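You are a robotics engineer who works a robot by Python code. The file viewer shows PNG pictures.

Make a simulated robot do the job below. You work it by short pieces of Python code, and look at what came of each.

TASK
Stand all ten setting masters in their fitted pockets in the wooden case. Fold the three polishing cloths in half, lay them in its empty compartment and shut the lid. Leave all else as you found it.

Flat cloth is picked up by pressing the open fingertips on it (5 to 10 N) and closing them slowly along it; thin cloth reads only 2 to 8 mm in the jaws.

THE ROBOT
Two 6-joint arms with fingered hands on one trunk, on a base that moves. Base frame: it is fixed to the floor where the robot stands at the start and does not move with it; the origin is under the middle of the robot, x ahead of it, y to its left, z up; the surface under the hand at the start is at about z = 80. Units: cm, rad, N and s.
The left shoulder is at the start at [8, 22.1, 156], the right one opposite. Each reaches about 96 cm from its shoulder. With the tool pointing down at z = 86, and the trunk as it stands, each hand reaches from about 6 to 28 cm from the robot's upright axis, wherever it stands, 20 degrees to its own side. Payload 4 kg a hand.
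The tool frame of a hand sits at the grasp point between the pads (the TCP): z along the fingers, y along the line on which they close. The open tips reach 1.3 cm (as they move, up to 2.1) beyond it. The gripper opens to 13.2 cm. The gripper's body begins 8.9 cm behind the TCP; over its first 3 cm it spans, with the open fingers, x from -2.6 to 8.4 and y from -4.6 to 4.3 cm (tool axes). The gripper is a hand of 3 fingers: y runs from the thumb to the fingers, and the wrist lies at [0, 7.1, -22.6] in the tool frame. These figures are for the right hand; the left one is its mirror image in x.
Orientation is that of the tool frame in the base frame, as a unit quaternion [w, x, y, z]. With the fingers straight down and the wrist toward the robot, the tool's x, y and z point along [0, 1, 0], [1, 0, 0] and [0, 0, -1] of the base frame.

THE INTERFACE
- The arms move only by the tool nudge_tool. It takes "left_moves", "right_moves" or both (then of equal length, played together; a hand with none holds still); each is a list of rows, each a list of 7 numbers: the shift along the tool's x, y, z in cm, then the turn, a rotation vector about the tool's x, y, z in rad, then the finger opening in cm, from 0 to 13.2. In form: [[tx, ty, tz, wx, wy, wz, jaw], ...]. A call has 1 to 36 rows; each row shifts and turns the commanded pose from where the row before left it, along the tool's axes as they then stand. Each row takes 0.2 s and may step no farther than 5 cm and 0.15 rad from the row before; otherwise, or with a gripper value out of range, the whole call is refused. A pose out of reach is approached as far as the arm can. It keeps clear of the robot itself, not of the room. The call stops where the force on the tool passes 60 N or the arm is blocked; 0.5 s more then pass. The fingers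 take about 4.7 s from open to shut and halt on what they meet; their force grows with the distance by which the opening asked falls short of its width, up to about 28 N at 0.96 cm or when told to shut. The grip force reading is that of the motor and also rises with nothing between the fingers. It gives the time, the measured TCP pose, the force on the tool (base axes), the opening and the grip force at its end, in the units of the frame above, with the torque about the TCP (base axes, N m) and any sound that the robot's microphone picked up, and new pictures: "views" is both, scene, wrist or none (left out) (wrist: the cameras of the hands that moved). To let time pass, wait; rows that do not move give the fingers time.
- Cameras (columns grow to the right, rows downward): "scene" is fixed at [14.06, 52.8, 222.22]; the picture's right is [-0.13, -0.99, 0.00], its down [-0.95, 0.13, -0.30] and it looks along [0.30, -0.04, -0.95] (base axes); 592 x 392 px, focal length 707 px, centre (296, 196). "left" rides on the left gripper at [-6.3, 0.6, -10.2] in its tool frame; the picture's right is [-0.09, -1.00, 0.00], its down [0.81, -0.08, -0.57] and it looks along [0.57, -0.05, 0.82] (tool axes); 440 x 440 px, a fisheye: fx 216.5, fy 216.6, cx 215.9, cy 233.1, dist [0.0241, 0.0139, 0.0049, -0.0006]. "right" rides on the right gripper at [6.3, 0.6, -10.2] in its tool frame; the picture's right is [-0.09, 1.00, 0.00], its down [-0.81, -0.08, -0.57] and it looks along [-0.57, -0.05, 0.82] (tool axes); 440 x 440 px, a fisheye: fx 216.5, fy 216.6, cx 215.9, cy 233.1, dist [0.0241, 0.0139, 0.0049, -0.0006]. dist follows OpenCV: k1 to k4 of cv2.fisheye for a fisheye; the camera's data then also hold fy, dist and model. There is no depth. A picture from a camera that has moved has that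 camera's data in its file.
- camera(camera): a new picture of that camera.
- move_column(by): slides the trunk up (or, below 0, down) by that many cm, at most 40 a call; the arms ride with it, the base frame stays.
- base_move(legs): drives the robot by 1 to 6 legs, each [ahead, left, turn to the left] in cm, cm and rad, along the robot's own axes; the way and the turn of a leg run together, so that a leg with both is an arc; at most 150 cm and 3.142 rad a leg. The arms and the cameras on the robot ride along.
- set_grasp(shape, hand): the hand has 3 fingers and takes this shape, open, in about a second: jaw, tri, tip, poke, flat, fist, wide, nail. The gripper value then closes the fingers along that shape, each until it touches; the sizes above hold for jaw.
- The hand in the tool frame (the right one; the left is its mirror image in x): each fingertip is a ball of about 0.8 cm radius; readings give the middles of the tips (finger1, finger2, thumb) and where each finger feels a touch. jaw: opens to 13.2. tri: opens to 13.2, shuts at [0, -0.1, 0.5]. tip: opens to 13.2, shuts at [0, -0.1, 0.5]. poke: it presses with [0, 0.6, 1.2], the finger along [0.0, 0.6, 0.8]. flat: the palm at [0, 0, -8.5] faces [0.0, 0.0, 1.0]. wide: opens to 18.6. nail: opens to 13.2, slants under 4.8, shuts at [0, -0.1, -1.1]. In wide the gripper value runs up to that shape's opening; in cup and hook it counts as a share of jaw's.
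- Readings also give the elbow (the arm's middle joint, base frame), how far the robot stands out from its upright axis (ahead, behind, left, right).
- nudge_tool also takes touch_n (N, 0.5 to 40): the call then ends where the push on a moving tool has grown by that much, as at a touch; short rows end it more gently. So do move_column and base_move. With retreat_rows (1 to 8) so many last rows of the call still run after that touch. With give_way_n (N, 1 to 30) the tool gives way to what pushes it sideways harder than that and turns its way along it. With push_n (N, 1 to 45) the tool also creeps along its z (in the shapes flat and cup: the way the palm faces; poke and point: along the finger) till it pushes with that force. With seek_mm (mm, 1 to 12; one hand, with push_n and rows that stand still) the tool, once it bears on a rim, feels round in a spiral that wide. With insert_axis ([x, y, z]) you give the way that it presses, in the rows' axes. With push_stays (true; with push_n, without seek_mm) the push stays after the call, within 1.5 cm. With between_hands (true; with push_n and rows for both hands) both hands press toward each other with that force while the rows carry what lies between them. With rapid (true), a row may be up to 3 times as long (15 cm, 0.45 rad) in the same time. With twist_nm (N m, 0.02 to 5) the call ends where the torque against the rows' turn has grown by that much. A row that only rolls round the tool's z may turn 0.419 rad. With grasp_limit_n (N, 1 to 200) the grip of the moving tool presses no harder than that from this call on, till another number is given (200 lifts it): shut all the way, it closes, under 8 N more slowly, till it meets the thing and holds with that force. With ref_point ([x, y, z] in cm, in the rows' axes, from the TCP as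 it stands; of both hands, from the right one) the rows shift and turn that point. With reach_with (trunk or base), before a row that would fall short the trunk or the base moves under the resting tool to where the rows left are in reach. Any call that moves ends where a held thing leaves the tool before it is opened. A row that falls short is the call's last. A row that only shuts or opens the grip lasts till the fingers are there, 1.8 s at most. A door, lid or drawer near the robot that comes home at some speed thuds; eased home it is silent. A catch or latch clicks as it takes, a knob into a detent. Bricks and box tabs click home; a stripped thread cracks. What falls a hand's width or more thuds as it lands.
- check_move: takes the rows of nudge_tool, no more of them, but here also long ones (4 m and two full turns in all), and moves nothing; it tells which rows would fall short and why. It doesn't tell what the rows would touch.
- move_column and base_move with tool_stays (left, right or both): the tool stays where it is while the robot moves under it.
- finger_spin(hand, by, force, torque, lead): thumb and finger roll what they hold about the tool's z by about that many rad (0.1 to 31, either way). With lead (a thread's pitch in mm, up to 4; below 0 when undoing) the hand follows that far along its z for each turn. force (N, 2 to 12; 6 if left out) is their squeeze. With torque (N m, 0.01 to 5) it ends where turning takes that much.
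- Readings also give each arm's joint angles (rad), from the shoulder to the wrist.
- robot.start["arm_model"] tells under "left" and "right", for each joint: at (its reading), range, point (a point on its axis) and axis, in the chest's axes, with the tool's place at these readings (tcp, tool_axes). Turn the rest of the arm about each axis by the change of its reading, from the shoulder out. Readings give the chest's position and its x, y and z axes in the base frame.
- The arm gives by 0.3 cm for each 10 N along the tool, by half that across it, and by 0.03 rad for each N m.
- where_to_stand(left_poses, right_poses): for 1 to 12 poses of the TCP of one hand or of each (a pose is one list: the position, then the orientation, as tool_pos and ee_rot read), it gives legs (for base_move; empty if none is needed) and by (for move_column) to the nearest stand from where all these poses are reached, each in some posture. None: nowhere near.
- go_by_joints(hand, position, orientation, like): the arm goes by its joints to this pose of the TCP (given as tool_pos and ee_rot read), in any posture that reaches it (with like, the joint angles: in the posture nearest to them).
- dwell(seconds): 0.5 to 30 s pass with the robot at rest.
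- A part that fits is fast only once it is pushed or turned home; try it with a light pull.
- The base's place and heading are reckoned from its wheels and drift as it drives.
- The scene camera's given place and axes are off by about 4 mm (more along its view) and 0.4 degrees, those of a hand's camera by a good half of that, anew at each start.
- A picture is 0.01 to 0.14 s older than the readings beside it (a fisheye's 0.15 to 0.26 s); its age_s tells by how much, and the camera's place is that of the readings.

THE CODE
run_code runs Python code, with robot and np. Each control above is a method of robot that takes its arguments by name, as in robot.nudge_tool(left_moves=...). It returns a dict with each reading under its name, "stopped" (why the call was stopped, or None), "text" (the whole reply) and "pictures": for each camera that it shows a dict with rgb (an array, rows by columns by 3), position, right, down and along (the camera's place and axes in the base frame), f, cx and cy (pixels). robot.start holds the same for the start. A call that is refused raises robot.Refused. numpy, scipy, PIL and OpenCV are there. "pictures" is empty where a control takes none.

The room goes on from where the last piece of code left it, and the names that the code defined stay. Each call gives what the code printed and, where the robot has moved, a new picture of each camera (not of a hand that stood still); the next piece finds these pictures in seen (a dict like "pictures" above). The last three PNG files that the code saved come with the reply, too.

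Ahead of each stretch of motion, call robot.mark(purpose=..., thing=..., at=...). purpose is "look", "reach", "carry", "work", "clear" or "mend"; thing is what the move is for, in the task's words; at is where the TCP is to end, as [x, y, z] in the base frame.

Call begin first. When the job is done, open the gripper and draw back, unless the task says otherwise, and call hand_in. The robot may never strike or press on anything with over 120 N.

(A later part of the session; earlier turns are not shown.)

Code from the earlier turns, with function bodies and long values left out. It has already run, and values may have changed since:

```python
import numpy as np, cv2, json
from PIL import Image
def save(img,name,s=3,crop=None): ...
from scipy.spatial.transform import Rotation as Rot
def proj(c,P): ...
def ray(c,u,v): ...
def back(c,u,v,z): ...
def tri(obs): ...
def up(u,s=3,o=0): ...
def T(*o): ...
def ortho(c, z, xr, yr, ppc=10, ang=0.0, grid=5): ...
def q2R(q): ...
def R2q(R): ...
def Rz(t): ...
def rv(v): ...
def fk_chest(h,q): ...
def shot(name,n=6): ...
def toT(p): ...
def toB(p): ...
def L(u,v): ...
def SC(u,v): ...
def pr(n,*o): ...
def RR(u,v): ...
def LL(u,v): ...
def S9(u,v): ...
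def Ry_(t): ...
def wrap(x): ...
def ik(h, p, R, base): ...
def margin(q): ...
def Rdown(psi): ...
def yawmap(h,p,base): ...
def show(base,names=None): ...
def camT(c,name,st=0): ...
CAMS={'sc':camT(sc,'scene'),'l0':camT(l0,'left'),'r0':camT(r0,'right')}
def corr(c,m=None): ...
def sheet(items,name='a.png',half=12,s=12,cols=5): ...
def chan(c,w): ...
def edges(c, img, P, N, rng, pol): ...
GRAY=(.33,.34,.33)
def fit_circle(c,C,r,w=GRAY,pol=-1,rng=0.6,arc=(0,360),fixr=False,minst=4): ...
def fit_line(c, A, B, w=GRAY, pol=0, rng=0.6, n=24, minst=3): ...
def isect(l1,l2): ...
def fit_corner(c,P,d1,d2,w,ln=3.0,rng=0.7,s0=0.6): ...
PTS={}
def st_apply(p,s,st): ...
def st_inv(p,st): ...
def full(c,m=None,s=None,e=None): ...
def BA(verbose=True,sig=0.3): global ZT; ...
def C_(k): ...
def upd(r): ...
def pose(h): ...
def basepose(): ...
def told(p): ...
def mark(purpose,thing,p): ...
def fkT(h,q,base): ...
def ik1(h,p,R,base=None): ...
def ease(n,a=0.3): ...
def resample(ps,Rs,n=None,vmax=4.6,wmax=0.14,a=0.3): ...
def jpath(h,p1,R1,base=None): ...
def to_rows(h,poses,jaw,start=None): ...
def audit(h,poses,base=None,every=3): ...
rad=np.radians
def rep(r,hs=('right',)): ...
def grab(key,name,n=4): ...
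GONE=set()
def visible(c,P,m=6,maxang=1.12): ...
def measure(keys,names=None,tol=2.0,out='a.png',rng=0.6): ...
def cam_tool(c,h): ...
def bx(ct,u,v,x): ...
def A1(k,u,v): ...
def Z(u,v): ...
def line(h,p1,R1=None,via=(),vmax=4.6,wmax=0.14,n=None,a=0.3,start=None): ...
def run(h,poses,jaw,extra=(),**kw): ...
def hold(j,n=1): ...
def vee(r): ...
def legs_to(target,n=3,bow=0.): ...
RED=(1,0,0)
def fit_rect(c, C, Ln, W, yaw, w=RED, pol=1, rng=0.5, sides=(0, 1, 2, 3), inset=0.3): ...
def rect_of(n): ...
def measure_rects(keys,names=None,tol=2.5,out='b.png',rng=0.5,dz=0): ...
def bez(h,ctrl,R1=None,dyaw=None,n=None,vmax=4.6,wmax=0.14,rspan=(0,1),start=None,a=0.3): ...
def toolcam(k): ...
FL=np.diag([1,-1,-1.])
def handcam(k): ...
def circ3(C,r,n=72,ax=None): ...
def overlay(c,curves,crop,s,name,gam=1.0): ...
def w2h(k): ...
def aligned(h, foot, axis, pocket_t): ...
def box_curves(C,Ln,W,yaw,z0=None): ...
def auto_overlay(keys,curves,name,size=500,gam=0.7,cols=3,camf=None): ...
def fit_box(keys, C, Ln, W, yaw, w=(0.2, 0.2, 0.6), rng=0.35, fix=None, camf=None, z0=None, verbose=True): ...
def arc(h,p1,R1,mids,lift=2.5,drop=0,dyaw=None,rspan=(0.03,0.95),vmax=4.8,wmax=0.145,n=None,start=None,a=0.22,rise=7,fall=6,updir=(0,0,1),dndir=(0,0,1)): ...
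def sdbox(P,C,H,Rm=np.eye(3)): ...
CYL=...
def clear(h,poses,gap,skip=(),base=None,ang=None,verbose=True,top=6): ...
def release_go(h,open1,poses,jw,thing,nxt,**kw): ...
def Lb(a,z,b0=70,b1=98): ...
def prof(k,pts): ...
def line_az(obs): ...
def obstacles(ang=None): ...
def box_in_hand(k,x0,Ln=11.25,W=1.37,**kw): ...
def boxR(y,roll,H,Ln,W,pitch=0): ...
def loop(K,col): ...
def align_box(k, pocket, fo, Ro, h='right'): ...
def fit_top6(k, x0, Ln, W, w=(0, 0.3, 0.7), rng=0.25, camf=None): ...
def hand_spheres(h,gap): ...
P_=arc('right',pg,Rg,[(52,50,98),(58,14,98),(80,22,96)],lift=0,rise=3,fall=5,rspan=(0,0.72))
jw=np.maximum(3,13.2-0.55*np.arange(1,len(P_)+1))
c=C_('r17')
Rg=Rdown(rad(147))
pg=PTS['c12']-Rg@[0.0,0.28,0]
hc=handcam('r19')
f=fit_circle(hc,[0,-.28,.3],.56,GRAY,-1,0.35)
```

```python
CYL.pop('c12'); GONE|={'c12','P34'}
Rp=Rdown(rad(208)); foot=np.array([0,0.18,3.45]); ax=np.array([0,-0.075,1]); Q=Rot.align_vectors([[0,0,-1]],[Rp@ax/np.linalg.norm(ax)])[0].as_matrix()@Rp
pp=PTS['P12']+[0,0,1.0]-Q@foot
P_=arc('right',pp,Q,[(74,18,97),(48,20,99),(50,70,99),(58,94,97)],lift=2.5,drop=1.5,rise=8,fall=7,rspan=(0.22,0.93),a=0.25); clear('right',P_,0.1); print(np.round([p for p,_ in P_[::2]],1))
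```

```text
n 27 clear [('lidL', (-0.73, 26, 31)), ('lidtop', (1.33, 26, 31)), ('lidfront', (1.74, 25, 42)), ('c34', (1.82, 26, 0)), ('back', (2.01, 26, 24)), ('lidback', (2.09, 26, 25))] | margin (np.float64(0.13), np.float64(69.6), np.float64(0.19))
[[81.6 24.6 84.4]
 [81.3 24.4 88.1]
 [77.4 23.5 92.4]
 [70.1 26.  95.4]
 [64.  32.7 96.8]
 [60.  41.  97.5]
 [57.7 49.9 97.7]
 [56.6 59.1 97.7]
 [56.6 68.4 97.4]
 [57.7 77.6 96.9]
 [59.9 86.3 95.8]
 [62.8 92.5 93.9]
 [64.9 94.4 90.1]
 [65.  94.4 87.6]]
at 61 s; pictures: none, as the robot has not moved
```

```python
c=C_('r13'); print('FL outer top',back(c,up(773),up(853),84.7).round(2),'inner',back(c,up(742),up(838),84.7).round(2),'BL outer',back(c,up(222),up(856),84.7).round(2),'lid corner',back(c,up(213),up(873),85.6).round(2))
for ps in(175,180,185,190,195):
    Rp=Rdown(rad(ps)); Q=Rot.align_vectors([[0,0,-1]],[Rp@ax/np.linalg.norm(ax)])[0].as_matrix()@Rp
    print(ps,end=' '); clear('right',[(PTS['P12']+[0,0,dz]-Q@foot,Q) for dz in(4,2.5,1,0,-1.3)],0.8,top=4)
```

```text
FL outer top [49.54 97.61 84.7 ] inner [50.47 96.85 84.7 ] BL outer [68.26 97.21 84.7 ] lid corner [68.09 97.1  85.6 ]
175 n 5 clear [('back', (0.08, 4, 25)), ('lidback', (0.24, 4, 27)), ('lidtop', (0.28, 4, 31)), ('insert', (0.79, 4, 24))] | margin None
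180 n 5 clear [('back', (0.07, 4, 25)), ('lidback', (0.23, 4, 27)), ('lidtop', (0.26, 4, 31)), ('insert', (0.79, 4, 24))] | margin (np.float64(0.33), np.float64(71.9), np.float64(0.12))
185 n 5 clear [('back', (0.08, 4, 25)), ('lidback', (0.24, 4, 27)), ('lidtop', (0.28, 4, 31)), ('insert', (0.79, 4, 24))] | margin (np.float64(0.42), np.float64(71.6), np.float64(0.09))
190 n 5 clear [('back', (0.1, 4, 25)), ('lidback', (0.27, 4, 27)), ('lidtop', (0.34, 4, 31)), ('insert', (0.79, 4, 24))] | margin (np.float64(0.48), np.float64(71.3), np.float64(0.08))
195 n 5 clear [('back', (0.13, 4, 25)), ('lidback', (0.32, 4, 27)), ('lidL', (0.34, 4, 31)), ('lidtop', (0.44, 4, 31))] | margin (np.float64(0.52), np.float64(71.0), np.float64(0.07))
at 61 s; pictures: none, as the robot has not moved
```

```python
_ob2=obstacles
def obstacles(ang=None):
    ob=_ob2(ang)
    for n in('lidL','wallL'): ob[n][0][1]=96.85
    return ob
Q=Rdown(rad(182)); pp=PTS['P12']+[0,0,4.0]-Q@foot
P_=arc('right',pp,Q,[(74,18,97),(48,20,99),(50,70,99),(57,94,97)],lift=2.5,drop=0,rise=8,fall=5,rspan=(0.22,0.93),a=0.25); clear('right',P_,0.1)
mark('carry','1/2 setting master',pp-[0,0,3])
r=run('right',P_,0.2); print(pp)
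grab('r20','right'); save(CAMS['r20']['rgb'],'c.png',3)
```

```text
n 26 clear [('lidL', (0.7, 25, 31)), ('lidtop', (1.89, 25, 31)), ('lidfront', (2.22, 24, 36)), ('lidR', (2.75, 0, 47)), ('blk', (3.08, 0, 15)), ('table', (3.17, 0, 0))] | margin (np.float64(0.13), np.float64(68.9), np.float64(0.17))
t 66.5 stopped: None
 right p [64.88 94.36 90.44] yaw 181.7 z-axis [ 0.002 -0.003 -1.   ] F [ 0.   0.  -0.5] T [ 0.   -0.02  0.01] gap 0.0 grip 3.7 
 right_fingertips: [[1.26, 0.82, 0.53], [-1.19, 0.66, 0.58], [0.07, -1.0, 0.54]] | right_touch: [[0.6, 0.5, 0.48], [-0.59, 0.49, 0.46], [0.08, -0.28, 0.49]] | right joints allow a turn about the tool's z of: [0.349, -0.698] | base [ -1.275  50.203   0.793 134.98 ]
[64.76762139 94.20794183 90.5802909 ]
at 66 s; pictures: scene, right, c.png
```

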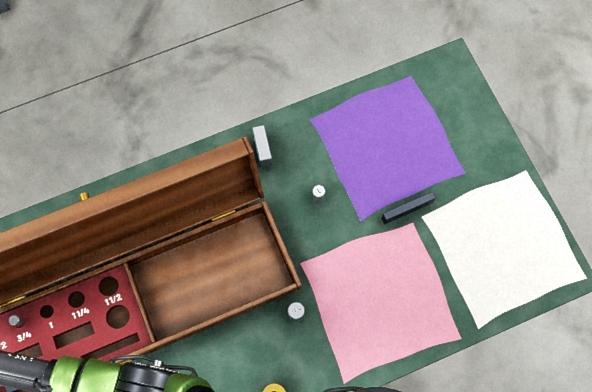

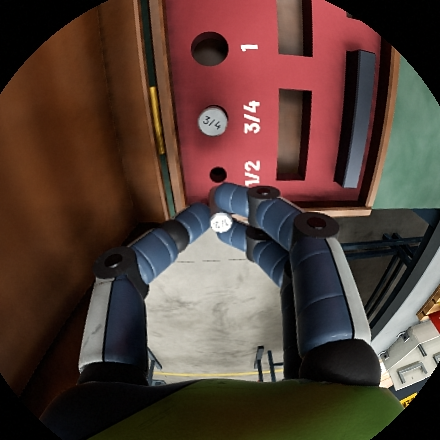

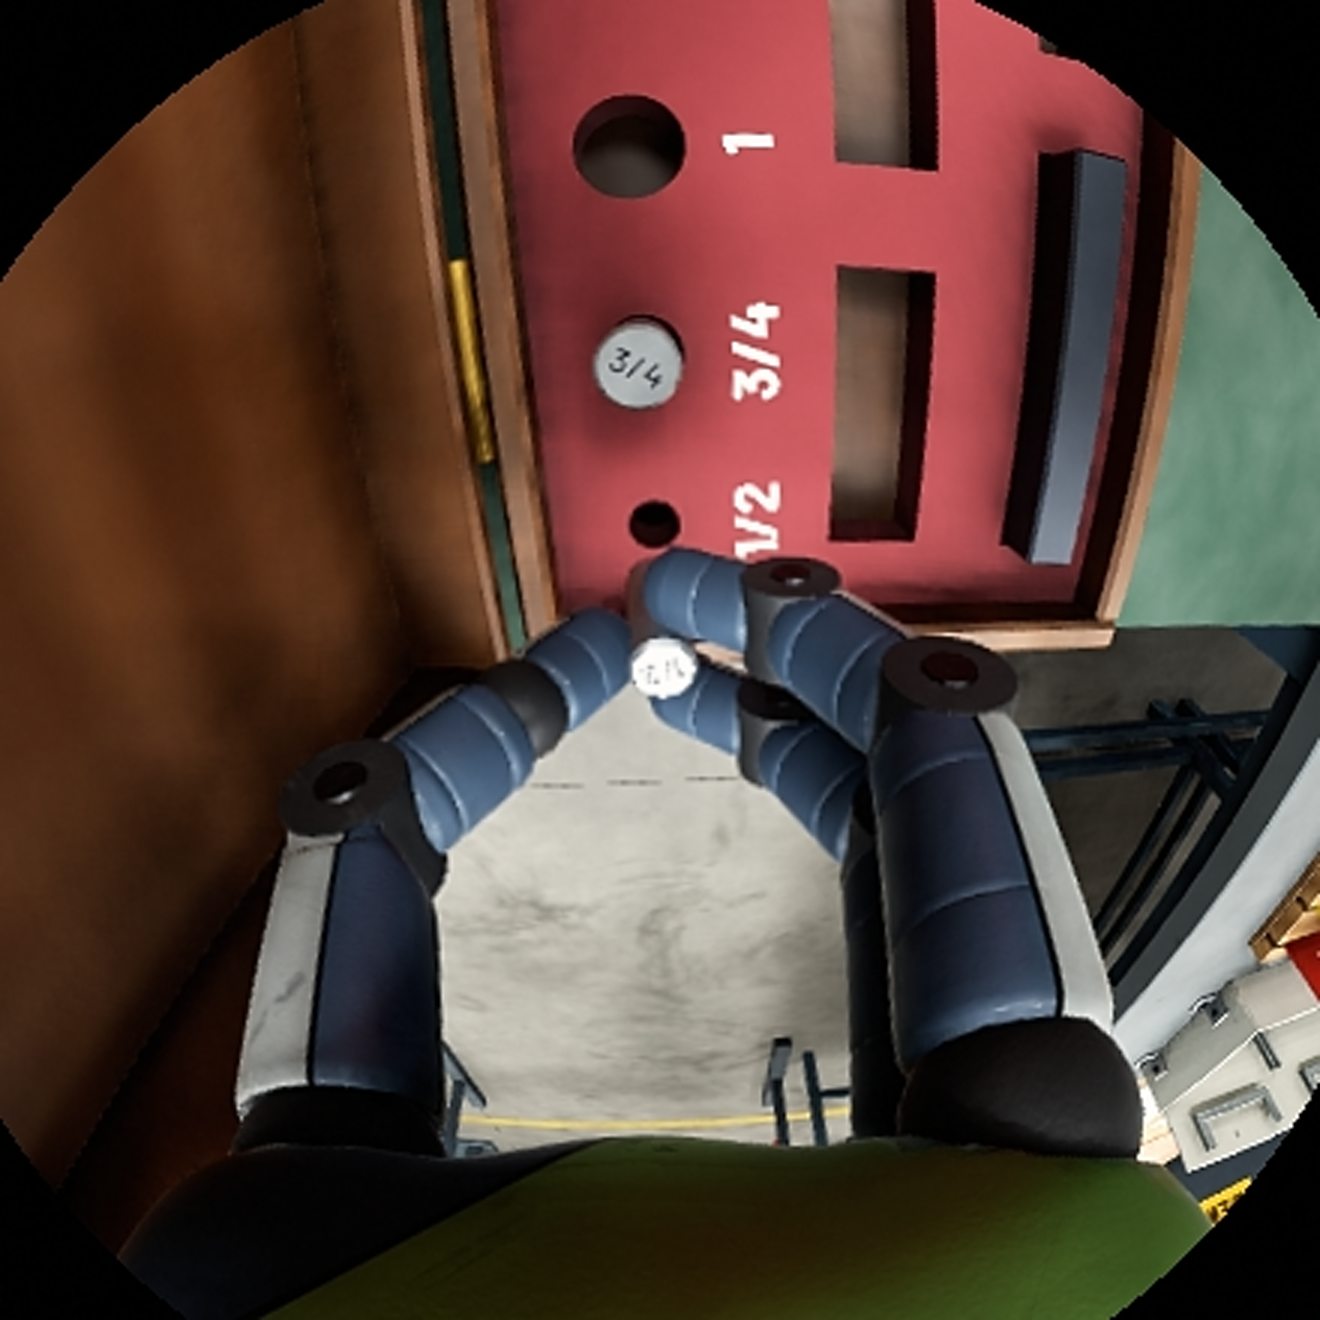

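```python
measure(['r20'],['P12','P1'],tol=5,out=None); measure_rects(['r20'],['Pb2'],tol=3,out=None)
r=rep(robot.move_column(by=-3))
grab('r21','right'); measure(['r21'],['P1'],tol=5,out=None); measure_rects(['r21'],['Pb2'],tol=3,out=None); BA(['P12'])
hc=handcam('r21'); f2,M=w2h('r21'); pk=f2(PTS['P12']); print('pocket in tool',(FL@pk).round(3))
top=fit_circle(hc,[0,-.4,.3],.56,GRAY,-1,0.3); print('top',(FL@top['C']).round(3),top['r'])
ft=np.array([0.02,-.3,-3.45])
cv=[(circ3(pk,.71),(0,255,0)),(circ3(ft,.62),(0,255,255)),(circ3(top['C'],top['r']),(255,0,255))]
crop=np.array([195,170,245,240])
Image.fromarray(np.hstack([overlay(hc,cv,crop,11,None,0.6),overlay(hc,[],crop,11,None,0.6),overlay(handcam('r20'),[],crop,11,None,0.6)])).save('a.png')
```

```text
t 67.6 stopped: None
 right p [64.83 94.38 87.45] yaw 181.8 z-axis [ 0.002 -0.003 -1.   ] F [ 0.1 -0.2 -0.6] T [0.04 0.02 0.01] gap 0.0 grip 3.5 
 right_fingertips: [[1.21, 0.92, 0.47], [-1.19, 0.66, 0.58], [0.01, -0.98, 0.4]] | right_touch: [[0.61, 0.63, 0.47], [-0.64, 0.53, 0.5], [-0.04, -0.22, 0.54]] | base [ -1.275  50.203   0.793 131.97 ]
ZT 79.91 +- 0.15 {0: array([0., 0., 0.]), 1: array([-0.2841,  1.0269,  0.0131])}
scene [ 0.26 -0.13  0.29] [-0.004   0.0015  0.0022] +- [0.27 0.27 0.15]
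left [ 0.05  0.06 -0.02] [ 0.0005  0.0007 -0.0011] +- [0.09 0.09 0.12]
right [ 0.07  0.07 -0.01] [-0.0016  0.0004  0.0015] +- [0.04 0.09 0.12]
rms {'l0': 0.14, 'l1': 0.17, 'r0': 0.15, 'r1': 0.15, 'r10': 0.24, 'r13': 0.18, 'r14': 0.06, 'r16': 0.05, 'r17': 0.08, 'r2': 0.14, 'r20': 0.08, 'r21': 0.08, 'r3': 0.18, 'r6': 0.09, 'r7': 0.07, 'r8': 0.05, 'r9': 0.25, 'sc': 0.1, 'sc1': 0.09, 'sc6': 0.13}
     P12 [64.57 94.23 83.12] [0.12 0.07 0.14]
pocket in tool [0.125 0.302 4.3  ]
top [-0.044  0.418 -0.3  ] 0.5778069904643913
at 68 s; pictures: scene, right, left, a.png
```

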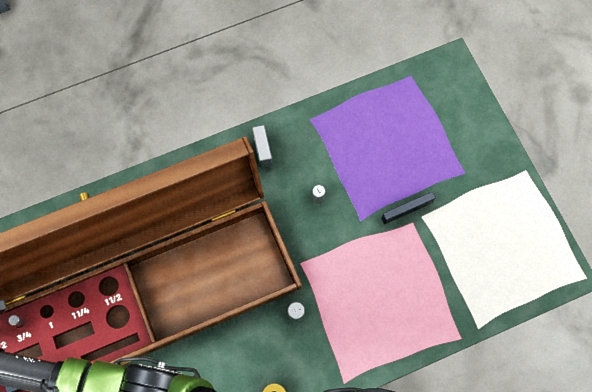

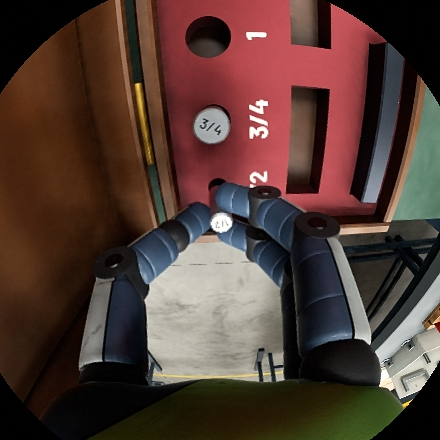

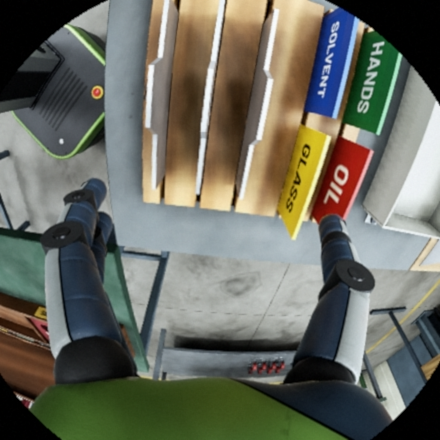

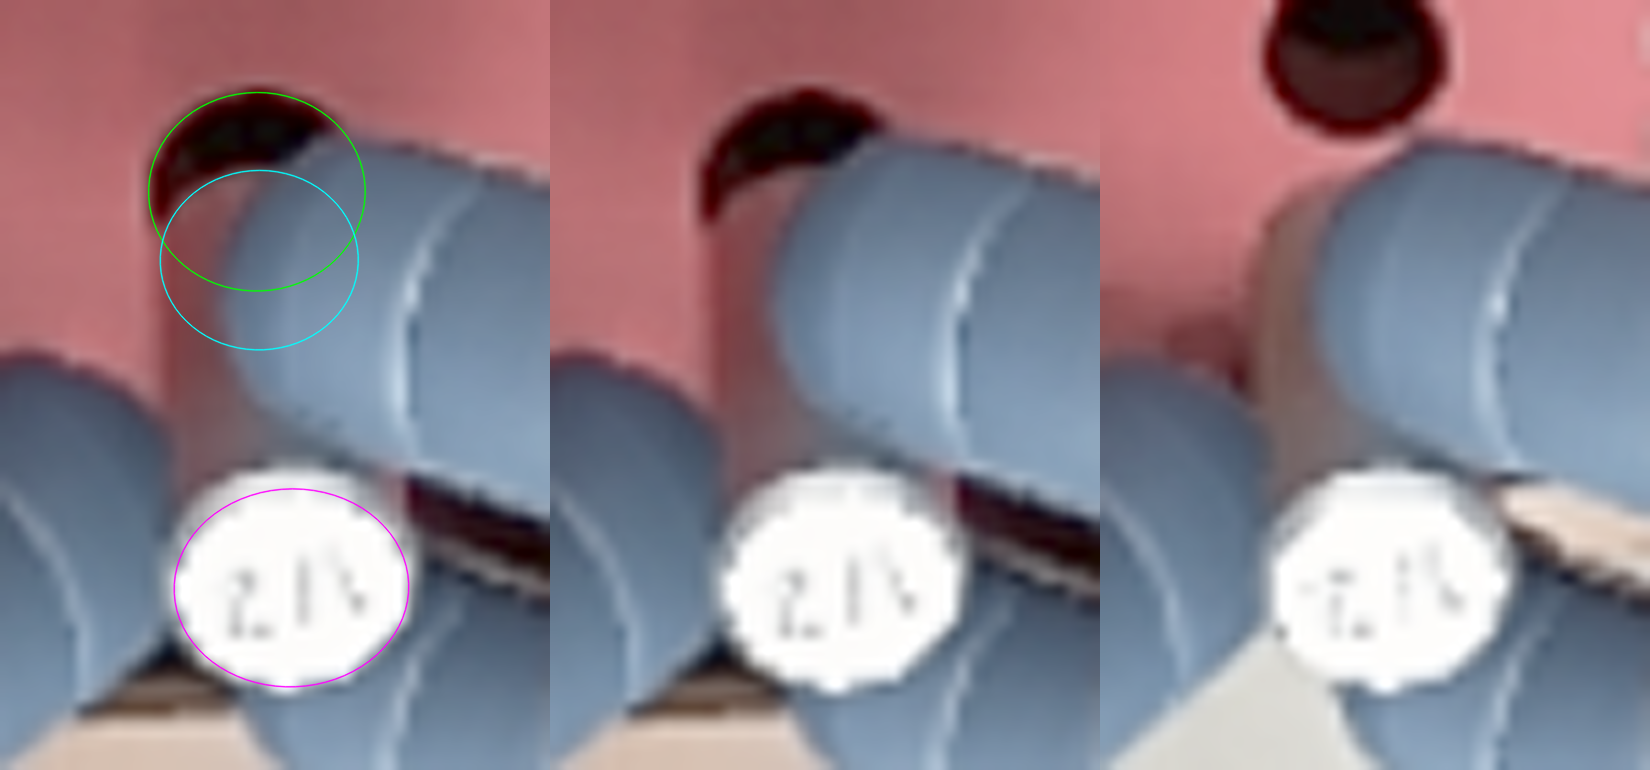

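```python
Q,at=aligned('right',[0.02,0.29,3.45],[0,-0.02,3.7],[0.125,0.302,4.3])
P_=[(at(z),Q) for z in(0.6,0.4,0.25,0.1,-0.05,-0.25,-0.55,-0.85,-1.1,-1.25)]
mark('carry','1/2 setting master',P_[-1][0])
r=run('right',P_,0.2,touch_n=3); print(P_[-1][0])
grab('r22','right'); hc=handcam('r22'); top=fit_circle(hc,[0,-.4,.3],.56,GRAY,-1,0.4); print('top',(FL@top['C']).round(3),top['r'])
save(CAMS['r22']['rgb'],'a.png',9,(170,160,280,260))
```

```text
t 70.6 stopped: None
 right p [64.89 94.18 85.33] yaw 181.8 z-axis [-0.007 -0.001 -1.   ] F [-0.   0.7  0.4] T [ 0.03 -0.01 -0.01] gap 0.0 grip 4.0 
 right_fingertips: [[1.21, 0.92, 0.47], [-1.19, 0.66, 0.58], [0.01, -0.98, 0.4]] | right_touch: [[0.56, 0.61, 0.51], [-0.53, 0.51, 0.58], [0.03, -0.32, 0.52]] | right joints allow a turn about the tool's z of: [0.349, -0.698] | base [ -1.284  50.201   0.793 131.96 ]
[64.84062587 94.26281749 85.34809434]
top [-0.033  0.422 -0.3  ] 0.57292174680251
at 71 s; pictures: scene, right, a.png
```

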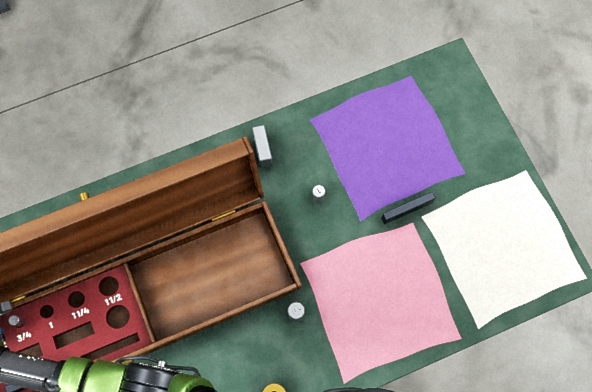

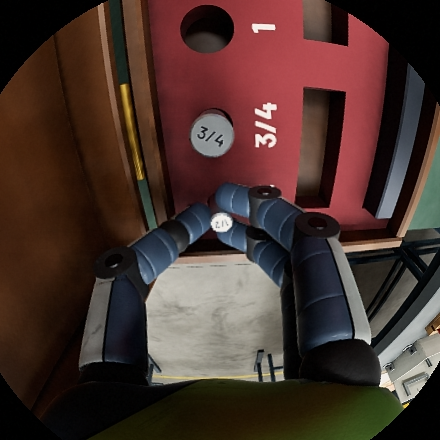

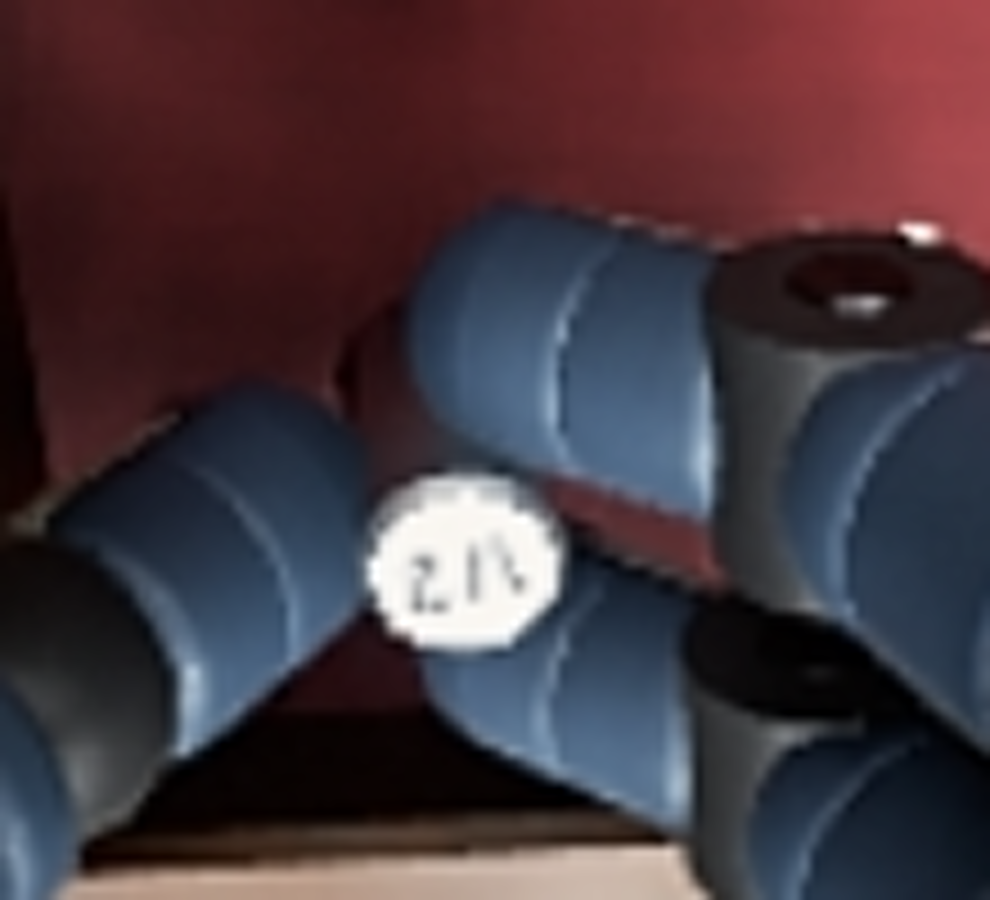

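```python
CYL['c12']=(64.57,94.23,.635,84.9)
Rg=Rdown(rad(140)); pg=np.array([*PTS['c1'][:2],88.8])
P_=arc('right',pg,Rg,[(54,80,99),(54,40,98)],lift=2.5,rise=6,fall=6,rspan=(0.1,0.85)); jw=np.r_[[1.2]*4,[4.4]*(len(P_)-4)]
clear('right',P_,jw); print(np.round([p for p,_ in P_[:7]],1))
mark('clear','1/2 setting master',pose('right')[0])
r=rep(robot.nudge_tool(right_moves=hold(1.2,1),views='none'))
grab('r23','right'); f=fit_circle(C_('r23'),[64.57,94.23,84.85],.56,GRAY,-1,0.4); print('top in world if seated',f['C'].round(2),f['r'])
save(CAMS['r23']['rgb'],'a.png',9,(170,160,280,260))
```

```text
n 21 clear [('lidL', (0.57, 0, 31)), ('c12', (0.59, 0, 12)), ('wallL', (0.79, 0, 12)), ('back', (0.8, 0, 24)), ('lidtop', (0.93, 0, 31)), ('lidback', (1.08, 0, 26))] | margin (np.float64(0.11), np.float64(69.5), np.float64(0.22))
[[64.9 94.2 86.4]
 [64.9 94.1 88.4]
 [64.1 92.8 90.6]
 [62.8 89.9 92.4]
 [61.4 85.9 93.8]
 [60.3 81.5 94.8]
 [59.5 77.1 95.5]]
t 71.5 stopped: None
 right p [64.88 94.12 85.33] yaw 181.7 z-axis [-0.006 -0.002 -1.   ] F [0.  0.1 0.4] T [-0.02  0.01 -0.01] gap 1.25 grip 0.0 
 left_mean force: [-1.13, 0.69, -0.3] | right_mean force: [-0.01, 0.29, 0.33] | right_fingertips: [[1.2, 1.4, 0.54], [-1.27, 1.4, 0.47], [-0.07, -1.49, 0.36]] | right joints allow a turn about the tool's z of: [0.349, -0.698] | base [ -1.284  50.201   0.793 131.96 ]
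top in world if seated [64.48 94.34 84.85] 0.5756940710270987
at 72 s; pictures: scene, right, a.png
```

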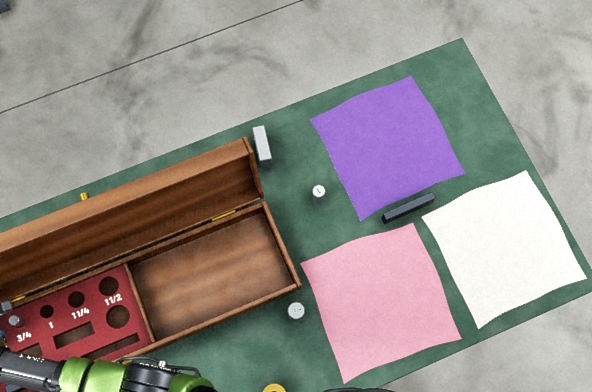

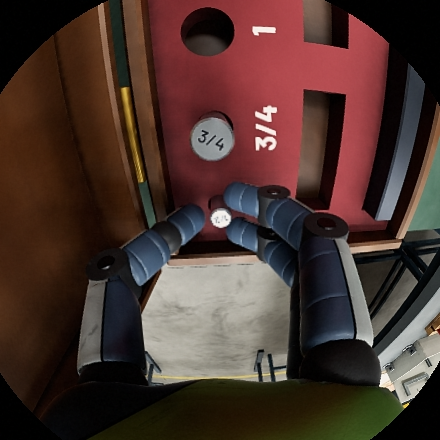

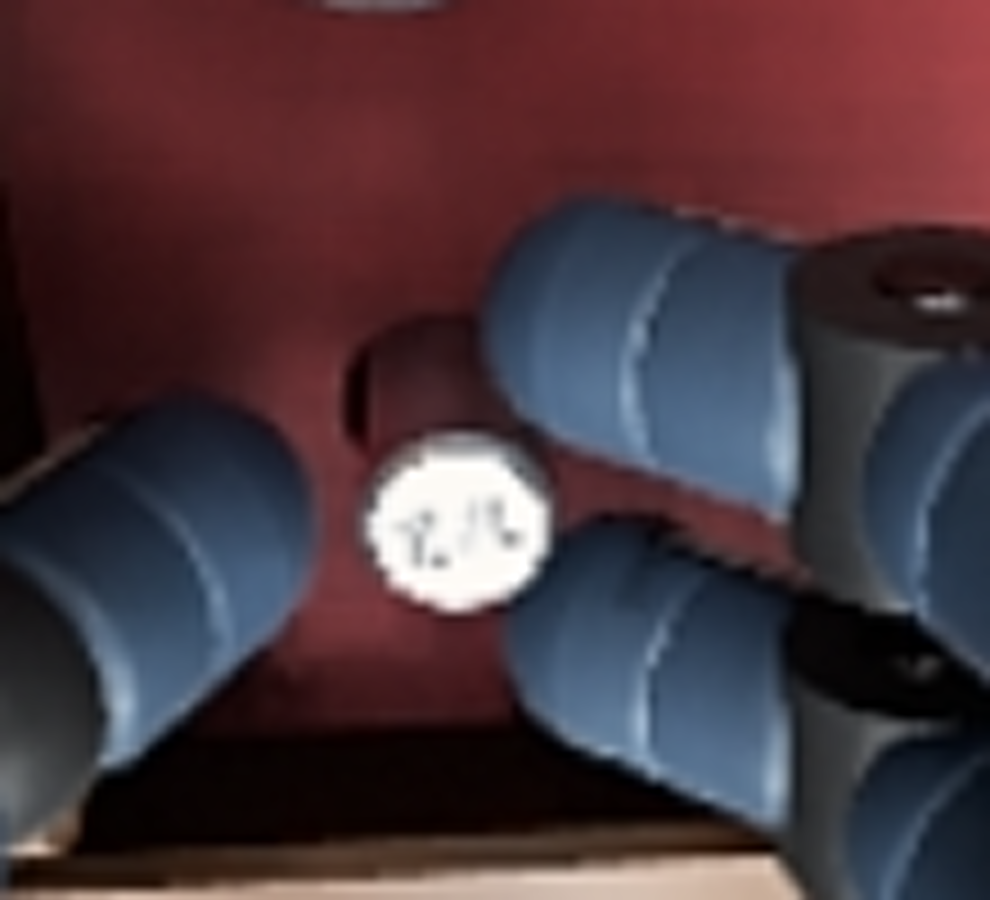

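```python
mark('reach','1 inch setting master',pg)
r=run('right',P_,jw)
grab('r24','right'); measure(['r24'],['c1','puNL','piFL','piFR'],tol=4); BA(['c1'])
save(CAMS['r24']['rgb'],'c.png',3)
```

```text
t 77.1 stopped: None
 right p [65.9  25.42 88.64] yaw 140.0 z-axis [-0.004  0.001 -1.   ] F [-0.1 -0.2  0. ] T [ 0.02 -0.04  0.01] gap 4.35 grip 0.0 
 right_fingertips: [[1.17, 3.0, 0.52], [-1.24, 2.93, 0.49], [-0.03, -3.07, 0.43]] | right joints allow a turn about the tool's z of: [1.047, -0.175] | base [ -1.284  50.201   0.793 131.96 ]
ZT 79.91 +- 0.15 {0: array([0., 0., 0.]), 1: array([-0.2622,  1.0329,  0.0127])}
scene [ 0.27 -0.15  0.3 ] [-0.004   0.0014  0.0024] +- [0.27 0.26 0.15]
left [ 0.04  0.06 -0.02] [ 0.0004  0.0007 -0.0008] +- [0.09 0.09 0.12]
right [0.07 0.05 0.  ] [-0.0019  0.0003  0.0018] +- [0.04 0.08 0.12]
rms {'l0': 0.14, 'l1': 0.18, 'r0': 0.15, 'r1': 0.15, 'r10': 0.25, 'r13': 0.18, 'r14': 0.06, 'r16': 0.05, 'r17': 0.08, 'r2': 0.12, 'r20': 0.08, 'r21': 0.08, 'r24': 0.11, 'r3': 0.18, 'r6': 0.09, 'r7': 0.07, 'r8': 0.05, 'r9': 0.25, 'sc': 0.1, 'sc1': 0.1, 'sc6': 0.13}
      c1 [65.68 25.46 85.07] [0.05 0.05 0.16]
at 77 s; pictures: scene, right, a.png, c.png
```

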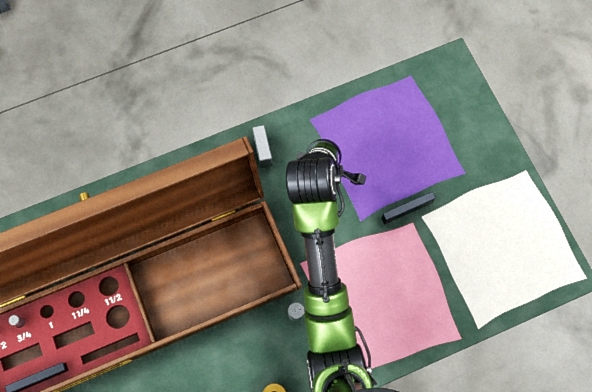

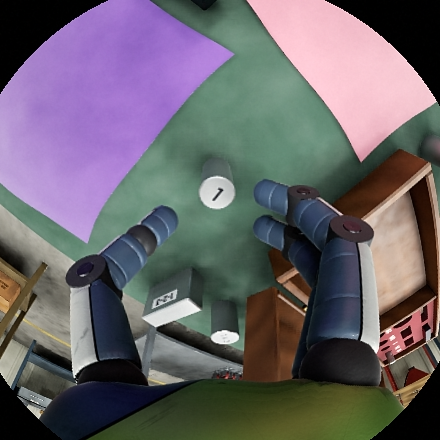

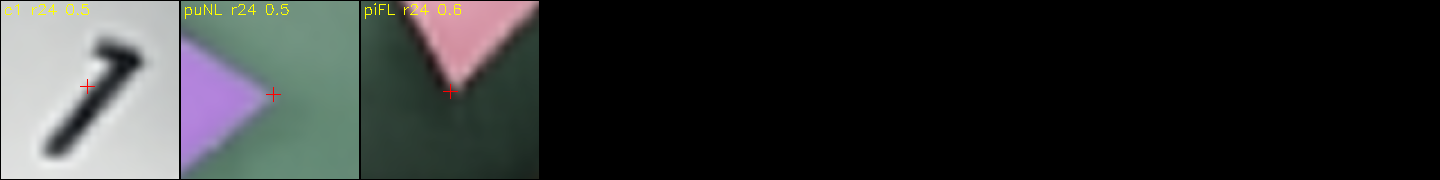

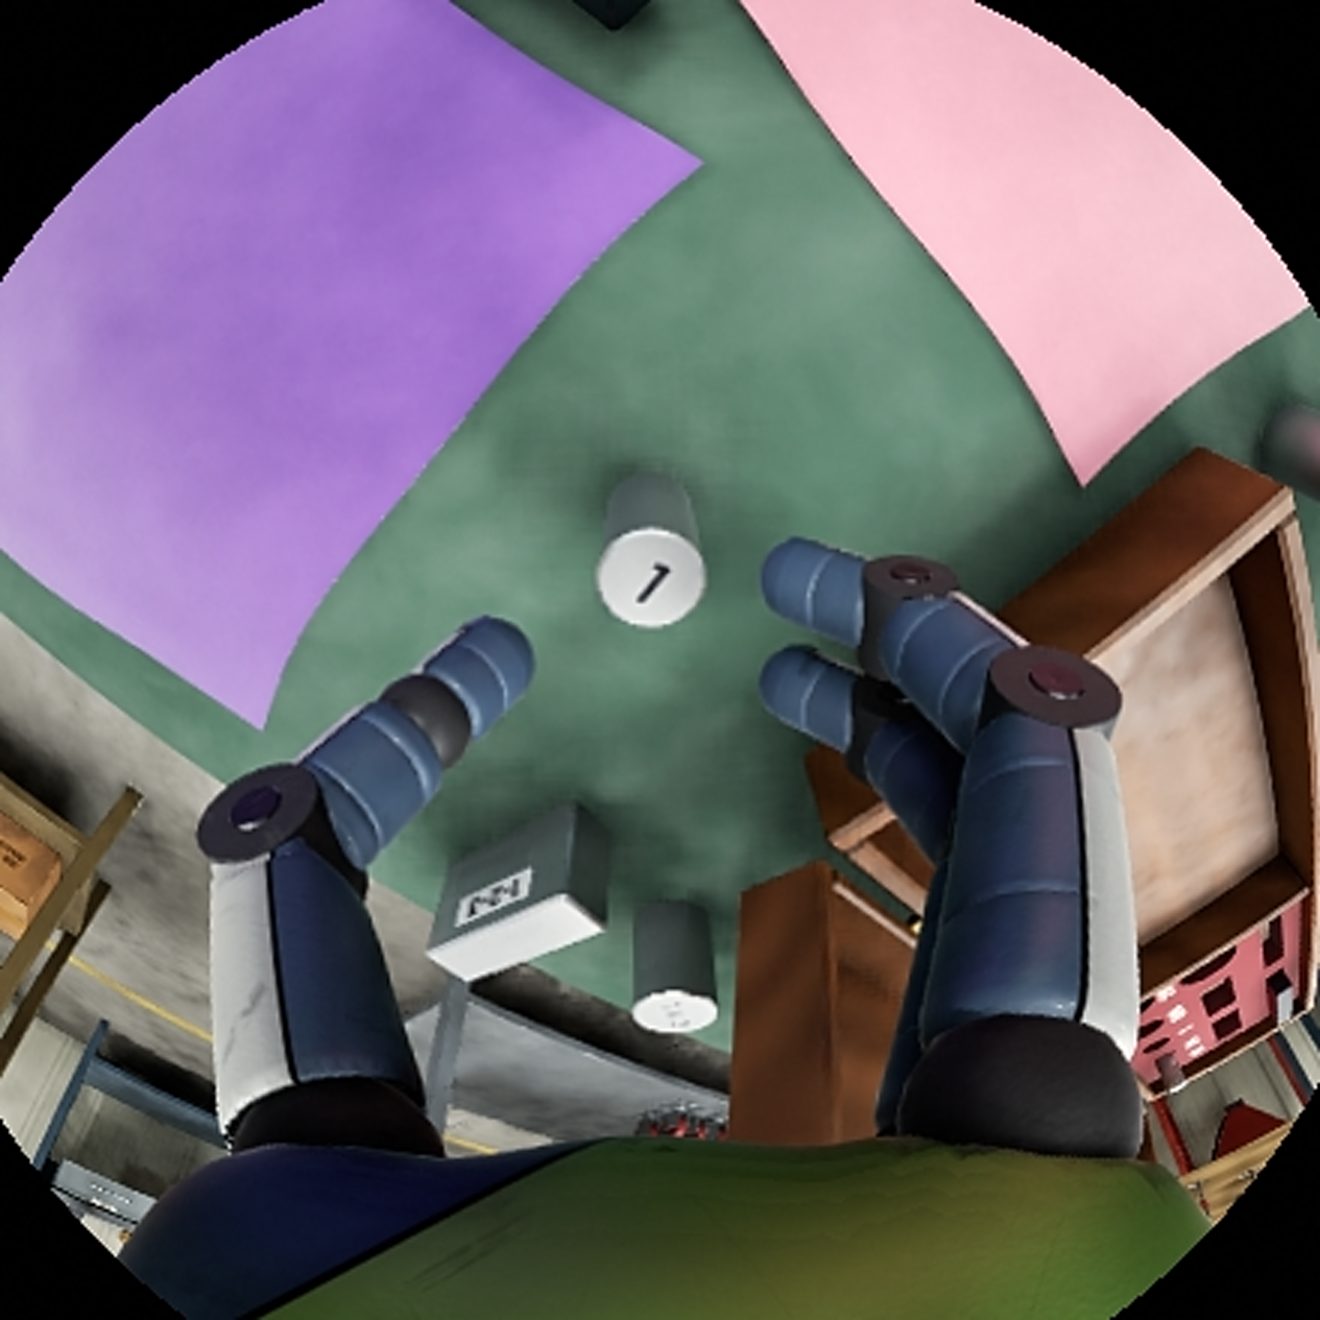

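```python
measure(['r24'],['c112'],tol=6,out=None)
Rg=Rdown(rad(140)); pg=PTS['c1']-Rg@[0.0,0.16,0]; pg[2]=PTS['c1'][2]-0.5
mark('reach','1 inch setting master',pg)
P_=line('right',pg,Rg,vmax=1.8)
r=run('right',P_,np.linspace(4.2,3.3,len(P_)),extra=hold(3.3,1)+hold(0,2),grasp_limit_n=10); print(pg)
grab('r25','right'); hc=handcam('r25'); f=fit_circle(hc,[0,-.2,.5],1.2,GRAY,-1,0.35); print((FL@f['C']).round(3),f['r'],f['mad'])
overlay(hc,[(circ3(f['C'],f['r']),(255,0,255)),(circ3([0,-.16,-4.5],1.27),(0,255,255))],np.array([170,165,270,260]),10,'a.png',0.7)
```

```text
t 79.8 stopped: None
 right p [65.81 25.42 84.53] yaw 140.0 z-axis [-0.004  0.001 -1.   ] F [ 0.  -0.2  0.2] T [ 0.02 -0.01  0.01] gap 1.77 grip 7.2 
 left_mean force: [-1.09, 0.72, -0.31] | right_mean force: [0.1, -0.27, 0.46] | right_fingertips: [[1.21, 1.41, 0.52], [-1.19, 1.69, 0.51], [0.06, -1.83, 0.4]] | right_touch: [[0.8, 1.02, 0.49], [-0.8, 1.18, 0.48], [-0.03, -1.21, 0.37]] | right joints allow a turn about the tool's z of: [1.222, -0.175] | base [ -1.266  50.224   0.792 131.96 ]
[65.80709256 25.35963755 84.56774475]
[-0.077  0.182 -0.5  ] 1.2533310857461017 0.020868528898887018
at 80 s; pictures: scene, right, a.png
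```

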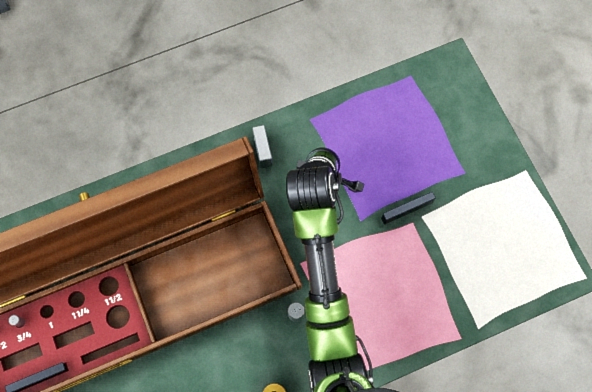

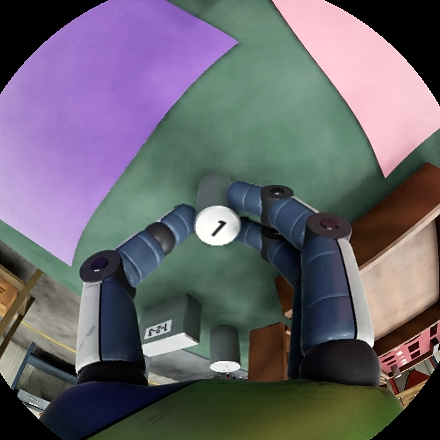

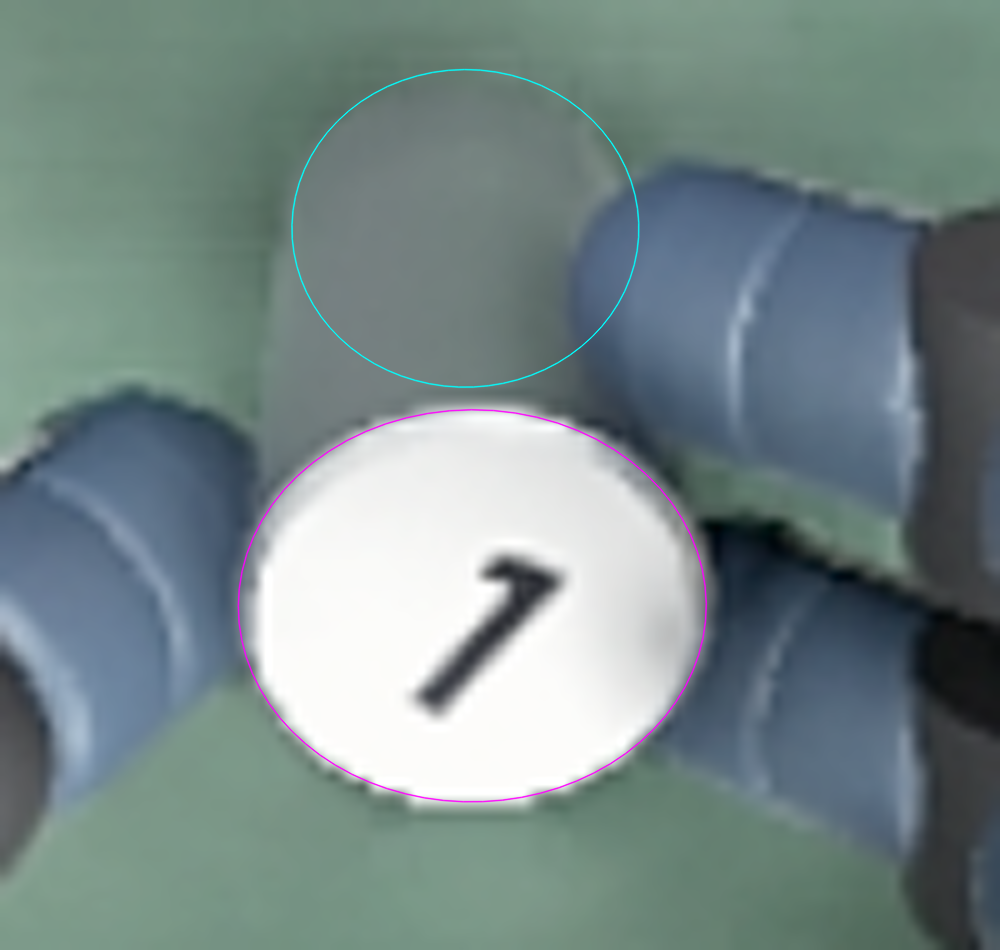

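```python
CYL.pop('c1'); GONE|={'c1','P12'}
def carry_cyl(pk,Q,foot,mids,thing,gap,hov=0.9,**kw):
    pp=PTS[pk]+[0,0,hov]-Q@np.array(foot); kw={**dict(lift=2.5,drop=1.8,rise=9,fall=9,rspan=(0.1,0.88),a=0.27),**kw}
    P_=arc('right',pp,Q,mids,**kw); o=clear('right',P_,gap)
    low=min([(p+R@np.array(foot))[2] for p,R in P_ if np.linalg.norm((p-pp)[:2])>0.8 and np.linalg.norm((p-P_[0][0])[:2])>2.5]); print('lowest foot on the way',round(low,1))
    if o[0][1][0]<0.3 or low<86.6: print('NOT RUN'); return None
    mark('carry',thing,pp); r=run('right',P_,0); print(pp); return r
def look_cyl(k,pk,r,ztop,zfoot,others,rects,camarc=(-55,55),gam=0.6,yfoot=0.15):
    grab(k,'right'); measure([k],others,tol=4,out=None); measure_rects([k],rects,tol=3,out=None); BA([pk])
    hc=handcam(k); f2,M=w2h(k); P=f2(PTS[pk]); print('pocket in tool',(FL@P).round(3))
    top=fit_circle(hc,[0,-.15,ztop],r-.06,GRAY,-1,0.35); print('top',(FL@top['C']).round(3),round(top['r'],3))
    f=fit_circle(hc,P,r+.08,RED,1,0.25,arc=(-70,70),fixr=True); print('pocket direct',(FL@f['C']).round(3),round(f['mad'],3))
    ft=fit_circle(hc,[0,-yfoot,-zfoot],r,RED,-1,0.3,arc=camarc,fixr=True,minst=1.5); print('foot',(FL@ft['C']).round(3),round(ft['mad'],3))
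    cv=[(circ3(P,r+.08),(0,255,0)),(circ3(ft['C'],r),(0,255,255)),(circ3(top['C'],top['r']),(255,0,255))]
    uv=np.vstack([proj(hc,x) for x,_ in cv]); crop=np.r_[uv.min(0)-10,uv.max(0)+10].astype(int); s=int(800/(crop[2]-crop[0]))
    Image.fromarray(np.hstack([overlay(hc,cv,crop,s,None,gam),overlay(hc,[],crop,s,None,gam)])).save('a.png')
    return FL@P,FL@f['C'],FL@ft['C'],FL@top['C']
r=carry_cyl('P1',Rdown(rad(148)),[0,0.1,4.55],[(52,30,99),(52,75,99)],'1 inch setting master',1.8)
if r: o=look_cyl('r26','P1',1.27,.55,4.45,['P114','P112','Pring'],['Pb1'])
```

```text
n 21 clear [('lidtop', (2.22, 20, 31)), ('lidback', (2.39, 20, 24)), ('lidfront', (2.53, 18, 36)), ('c34', (2.56, 20, 12)), ('back', (2.75, 20, 24)), ('insert', (4.17, 20, 0))] | margin (np.float64(-0.04), np.float64(64.5), np.float64(0.17))
lowest foot on the way 88.9
t 82.6 stopped: None
 right p [56.84 54.57 97.84] yaw 144.3 z-axis [ 0.008  0.001 -1.   ] F [ 0.1 -0.1 -2.1] T [ 0.01 -0.    0.  ] gap 1.65 grip 10.2 
 right_fingertips: [[1.21, 1.41, 0.52], [-1.21, 1.58, 0.47], [0.06, -1.83, 0.4]] | right_touch: [[0.8, 0.95, 0.49], [-0.81, 1.1, 0.53], [-0.02, -1.23, 0.37]] | right hand out of reach, approached as far as the arm can: row 11 (row 11: joint 5 at its end (1 is at the shoulder); short by 1.2 cm and 0.0 rad) | right joints allow a turn about the tool's z of: [0.0, -0.698] | base [ -1.266  50.224   0.792 131.96 ]
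[64.67013389 83.99103464 88.55144354]
ZT 79.88 +- 0.15 {0: array([0., 0., 0.]), 1: array([-0.2567,  1.0354,  0.0127])}
scene [ 0.23 -0.14  0.29] [-0.004   0.0016  0.0025] +- [0.26 0.26 0.15]
left [ 0.05  0.04 -0.01] [ 0.0003  0.0006 -0.0006] +- [0.09 0.09 0.12]
right [0.07 0.06 0.02] [-0.0013  0.0001  0.0019] +- [0.04 0.08 0.12]
rms {'l0': 0.14, 'l1': 0.18, 'r0': 0.15, 'r1': 0.14, 'r10': 0.25, 'r13': 0.18, 'r14': 0.07, 'r16': 0.05, 'r17': 0.08, 'r2': 0.12, 'r20': 0.08, 'r21': 0.08, 'r24': 0.1, 'r26': 0.09, 'r3': 0.18, 'r6': 0.09, 'r7': 0.07, 'r8': 0.05, 'r9': 0.24, 'sc': 0.1, 'sc1': 0.1, 'sc6': 0.13}
      P1 [64.59 84.06 83.1 ] [0.1  0.06 0.14]
pocket in tool [-28.471  11.085  14.762]
top [-0.042  0.158 -0.55 ] 1.236
pocket direct [-28.541  11.148  14.762] 0.018
foot [0.164 0.137 4.45 ] 0.033
at 83 s; pictures: scene, right, a.png
```

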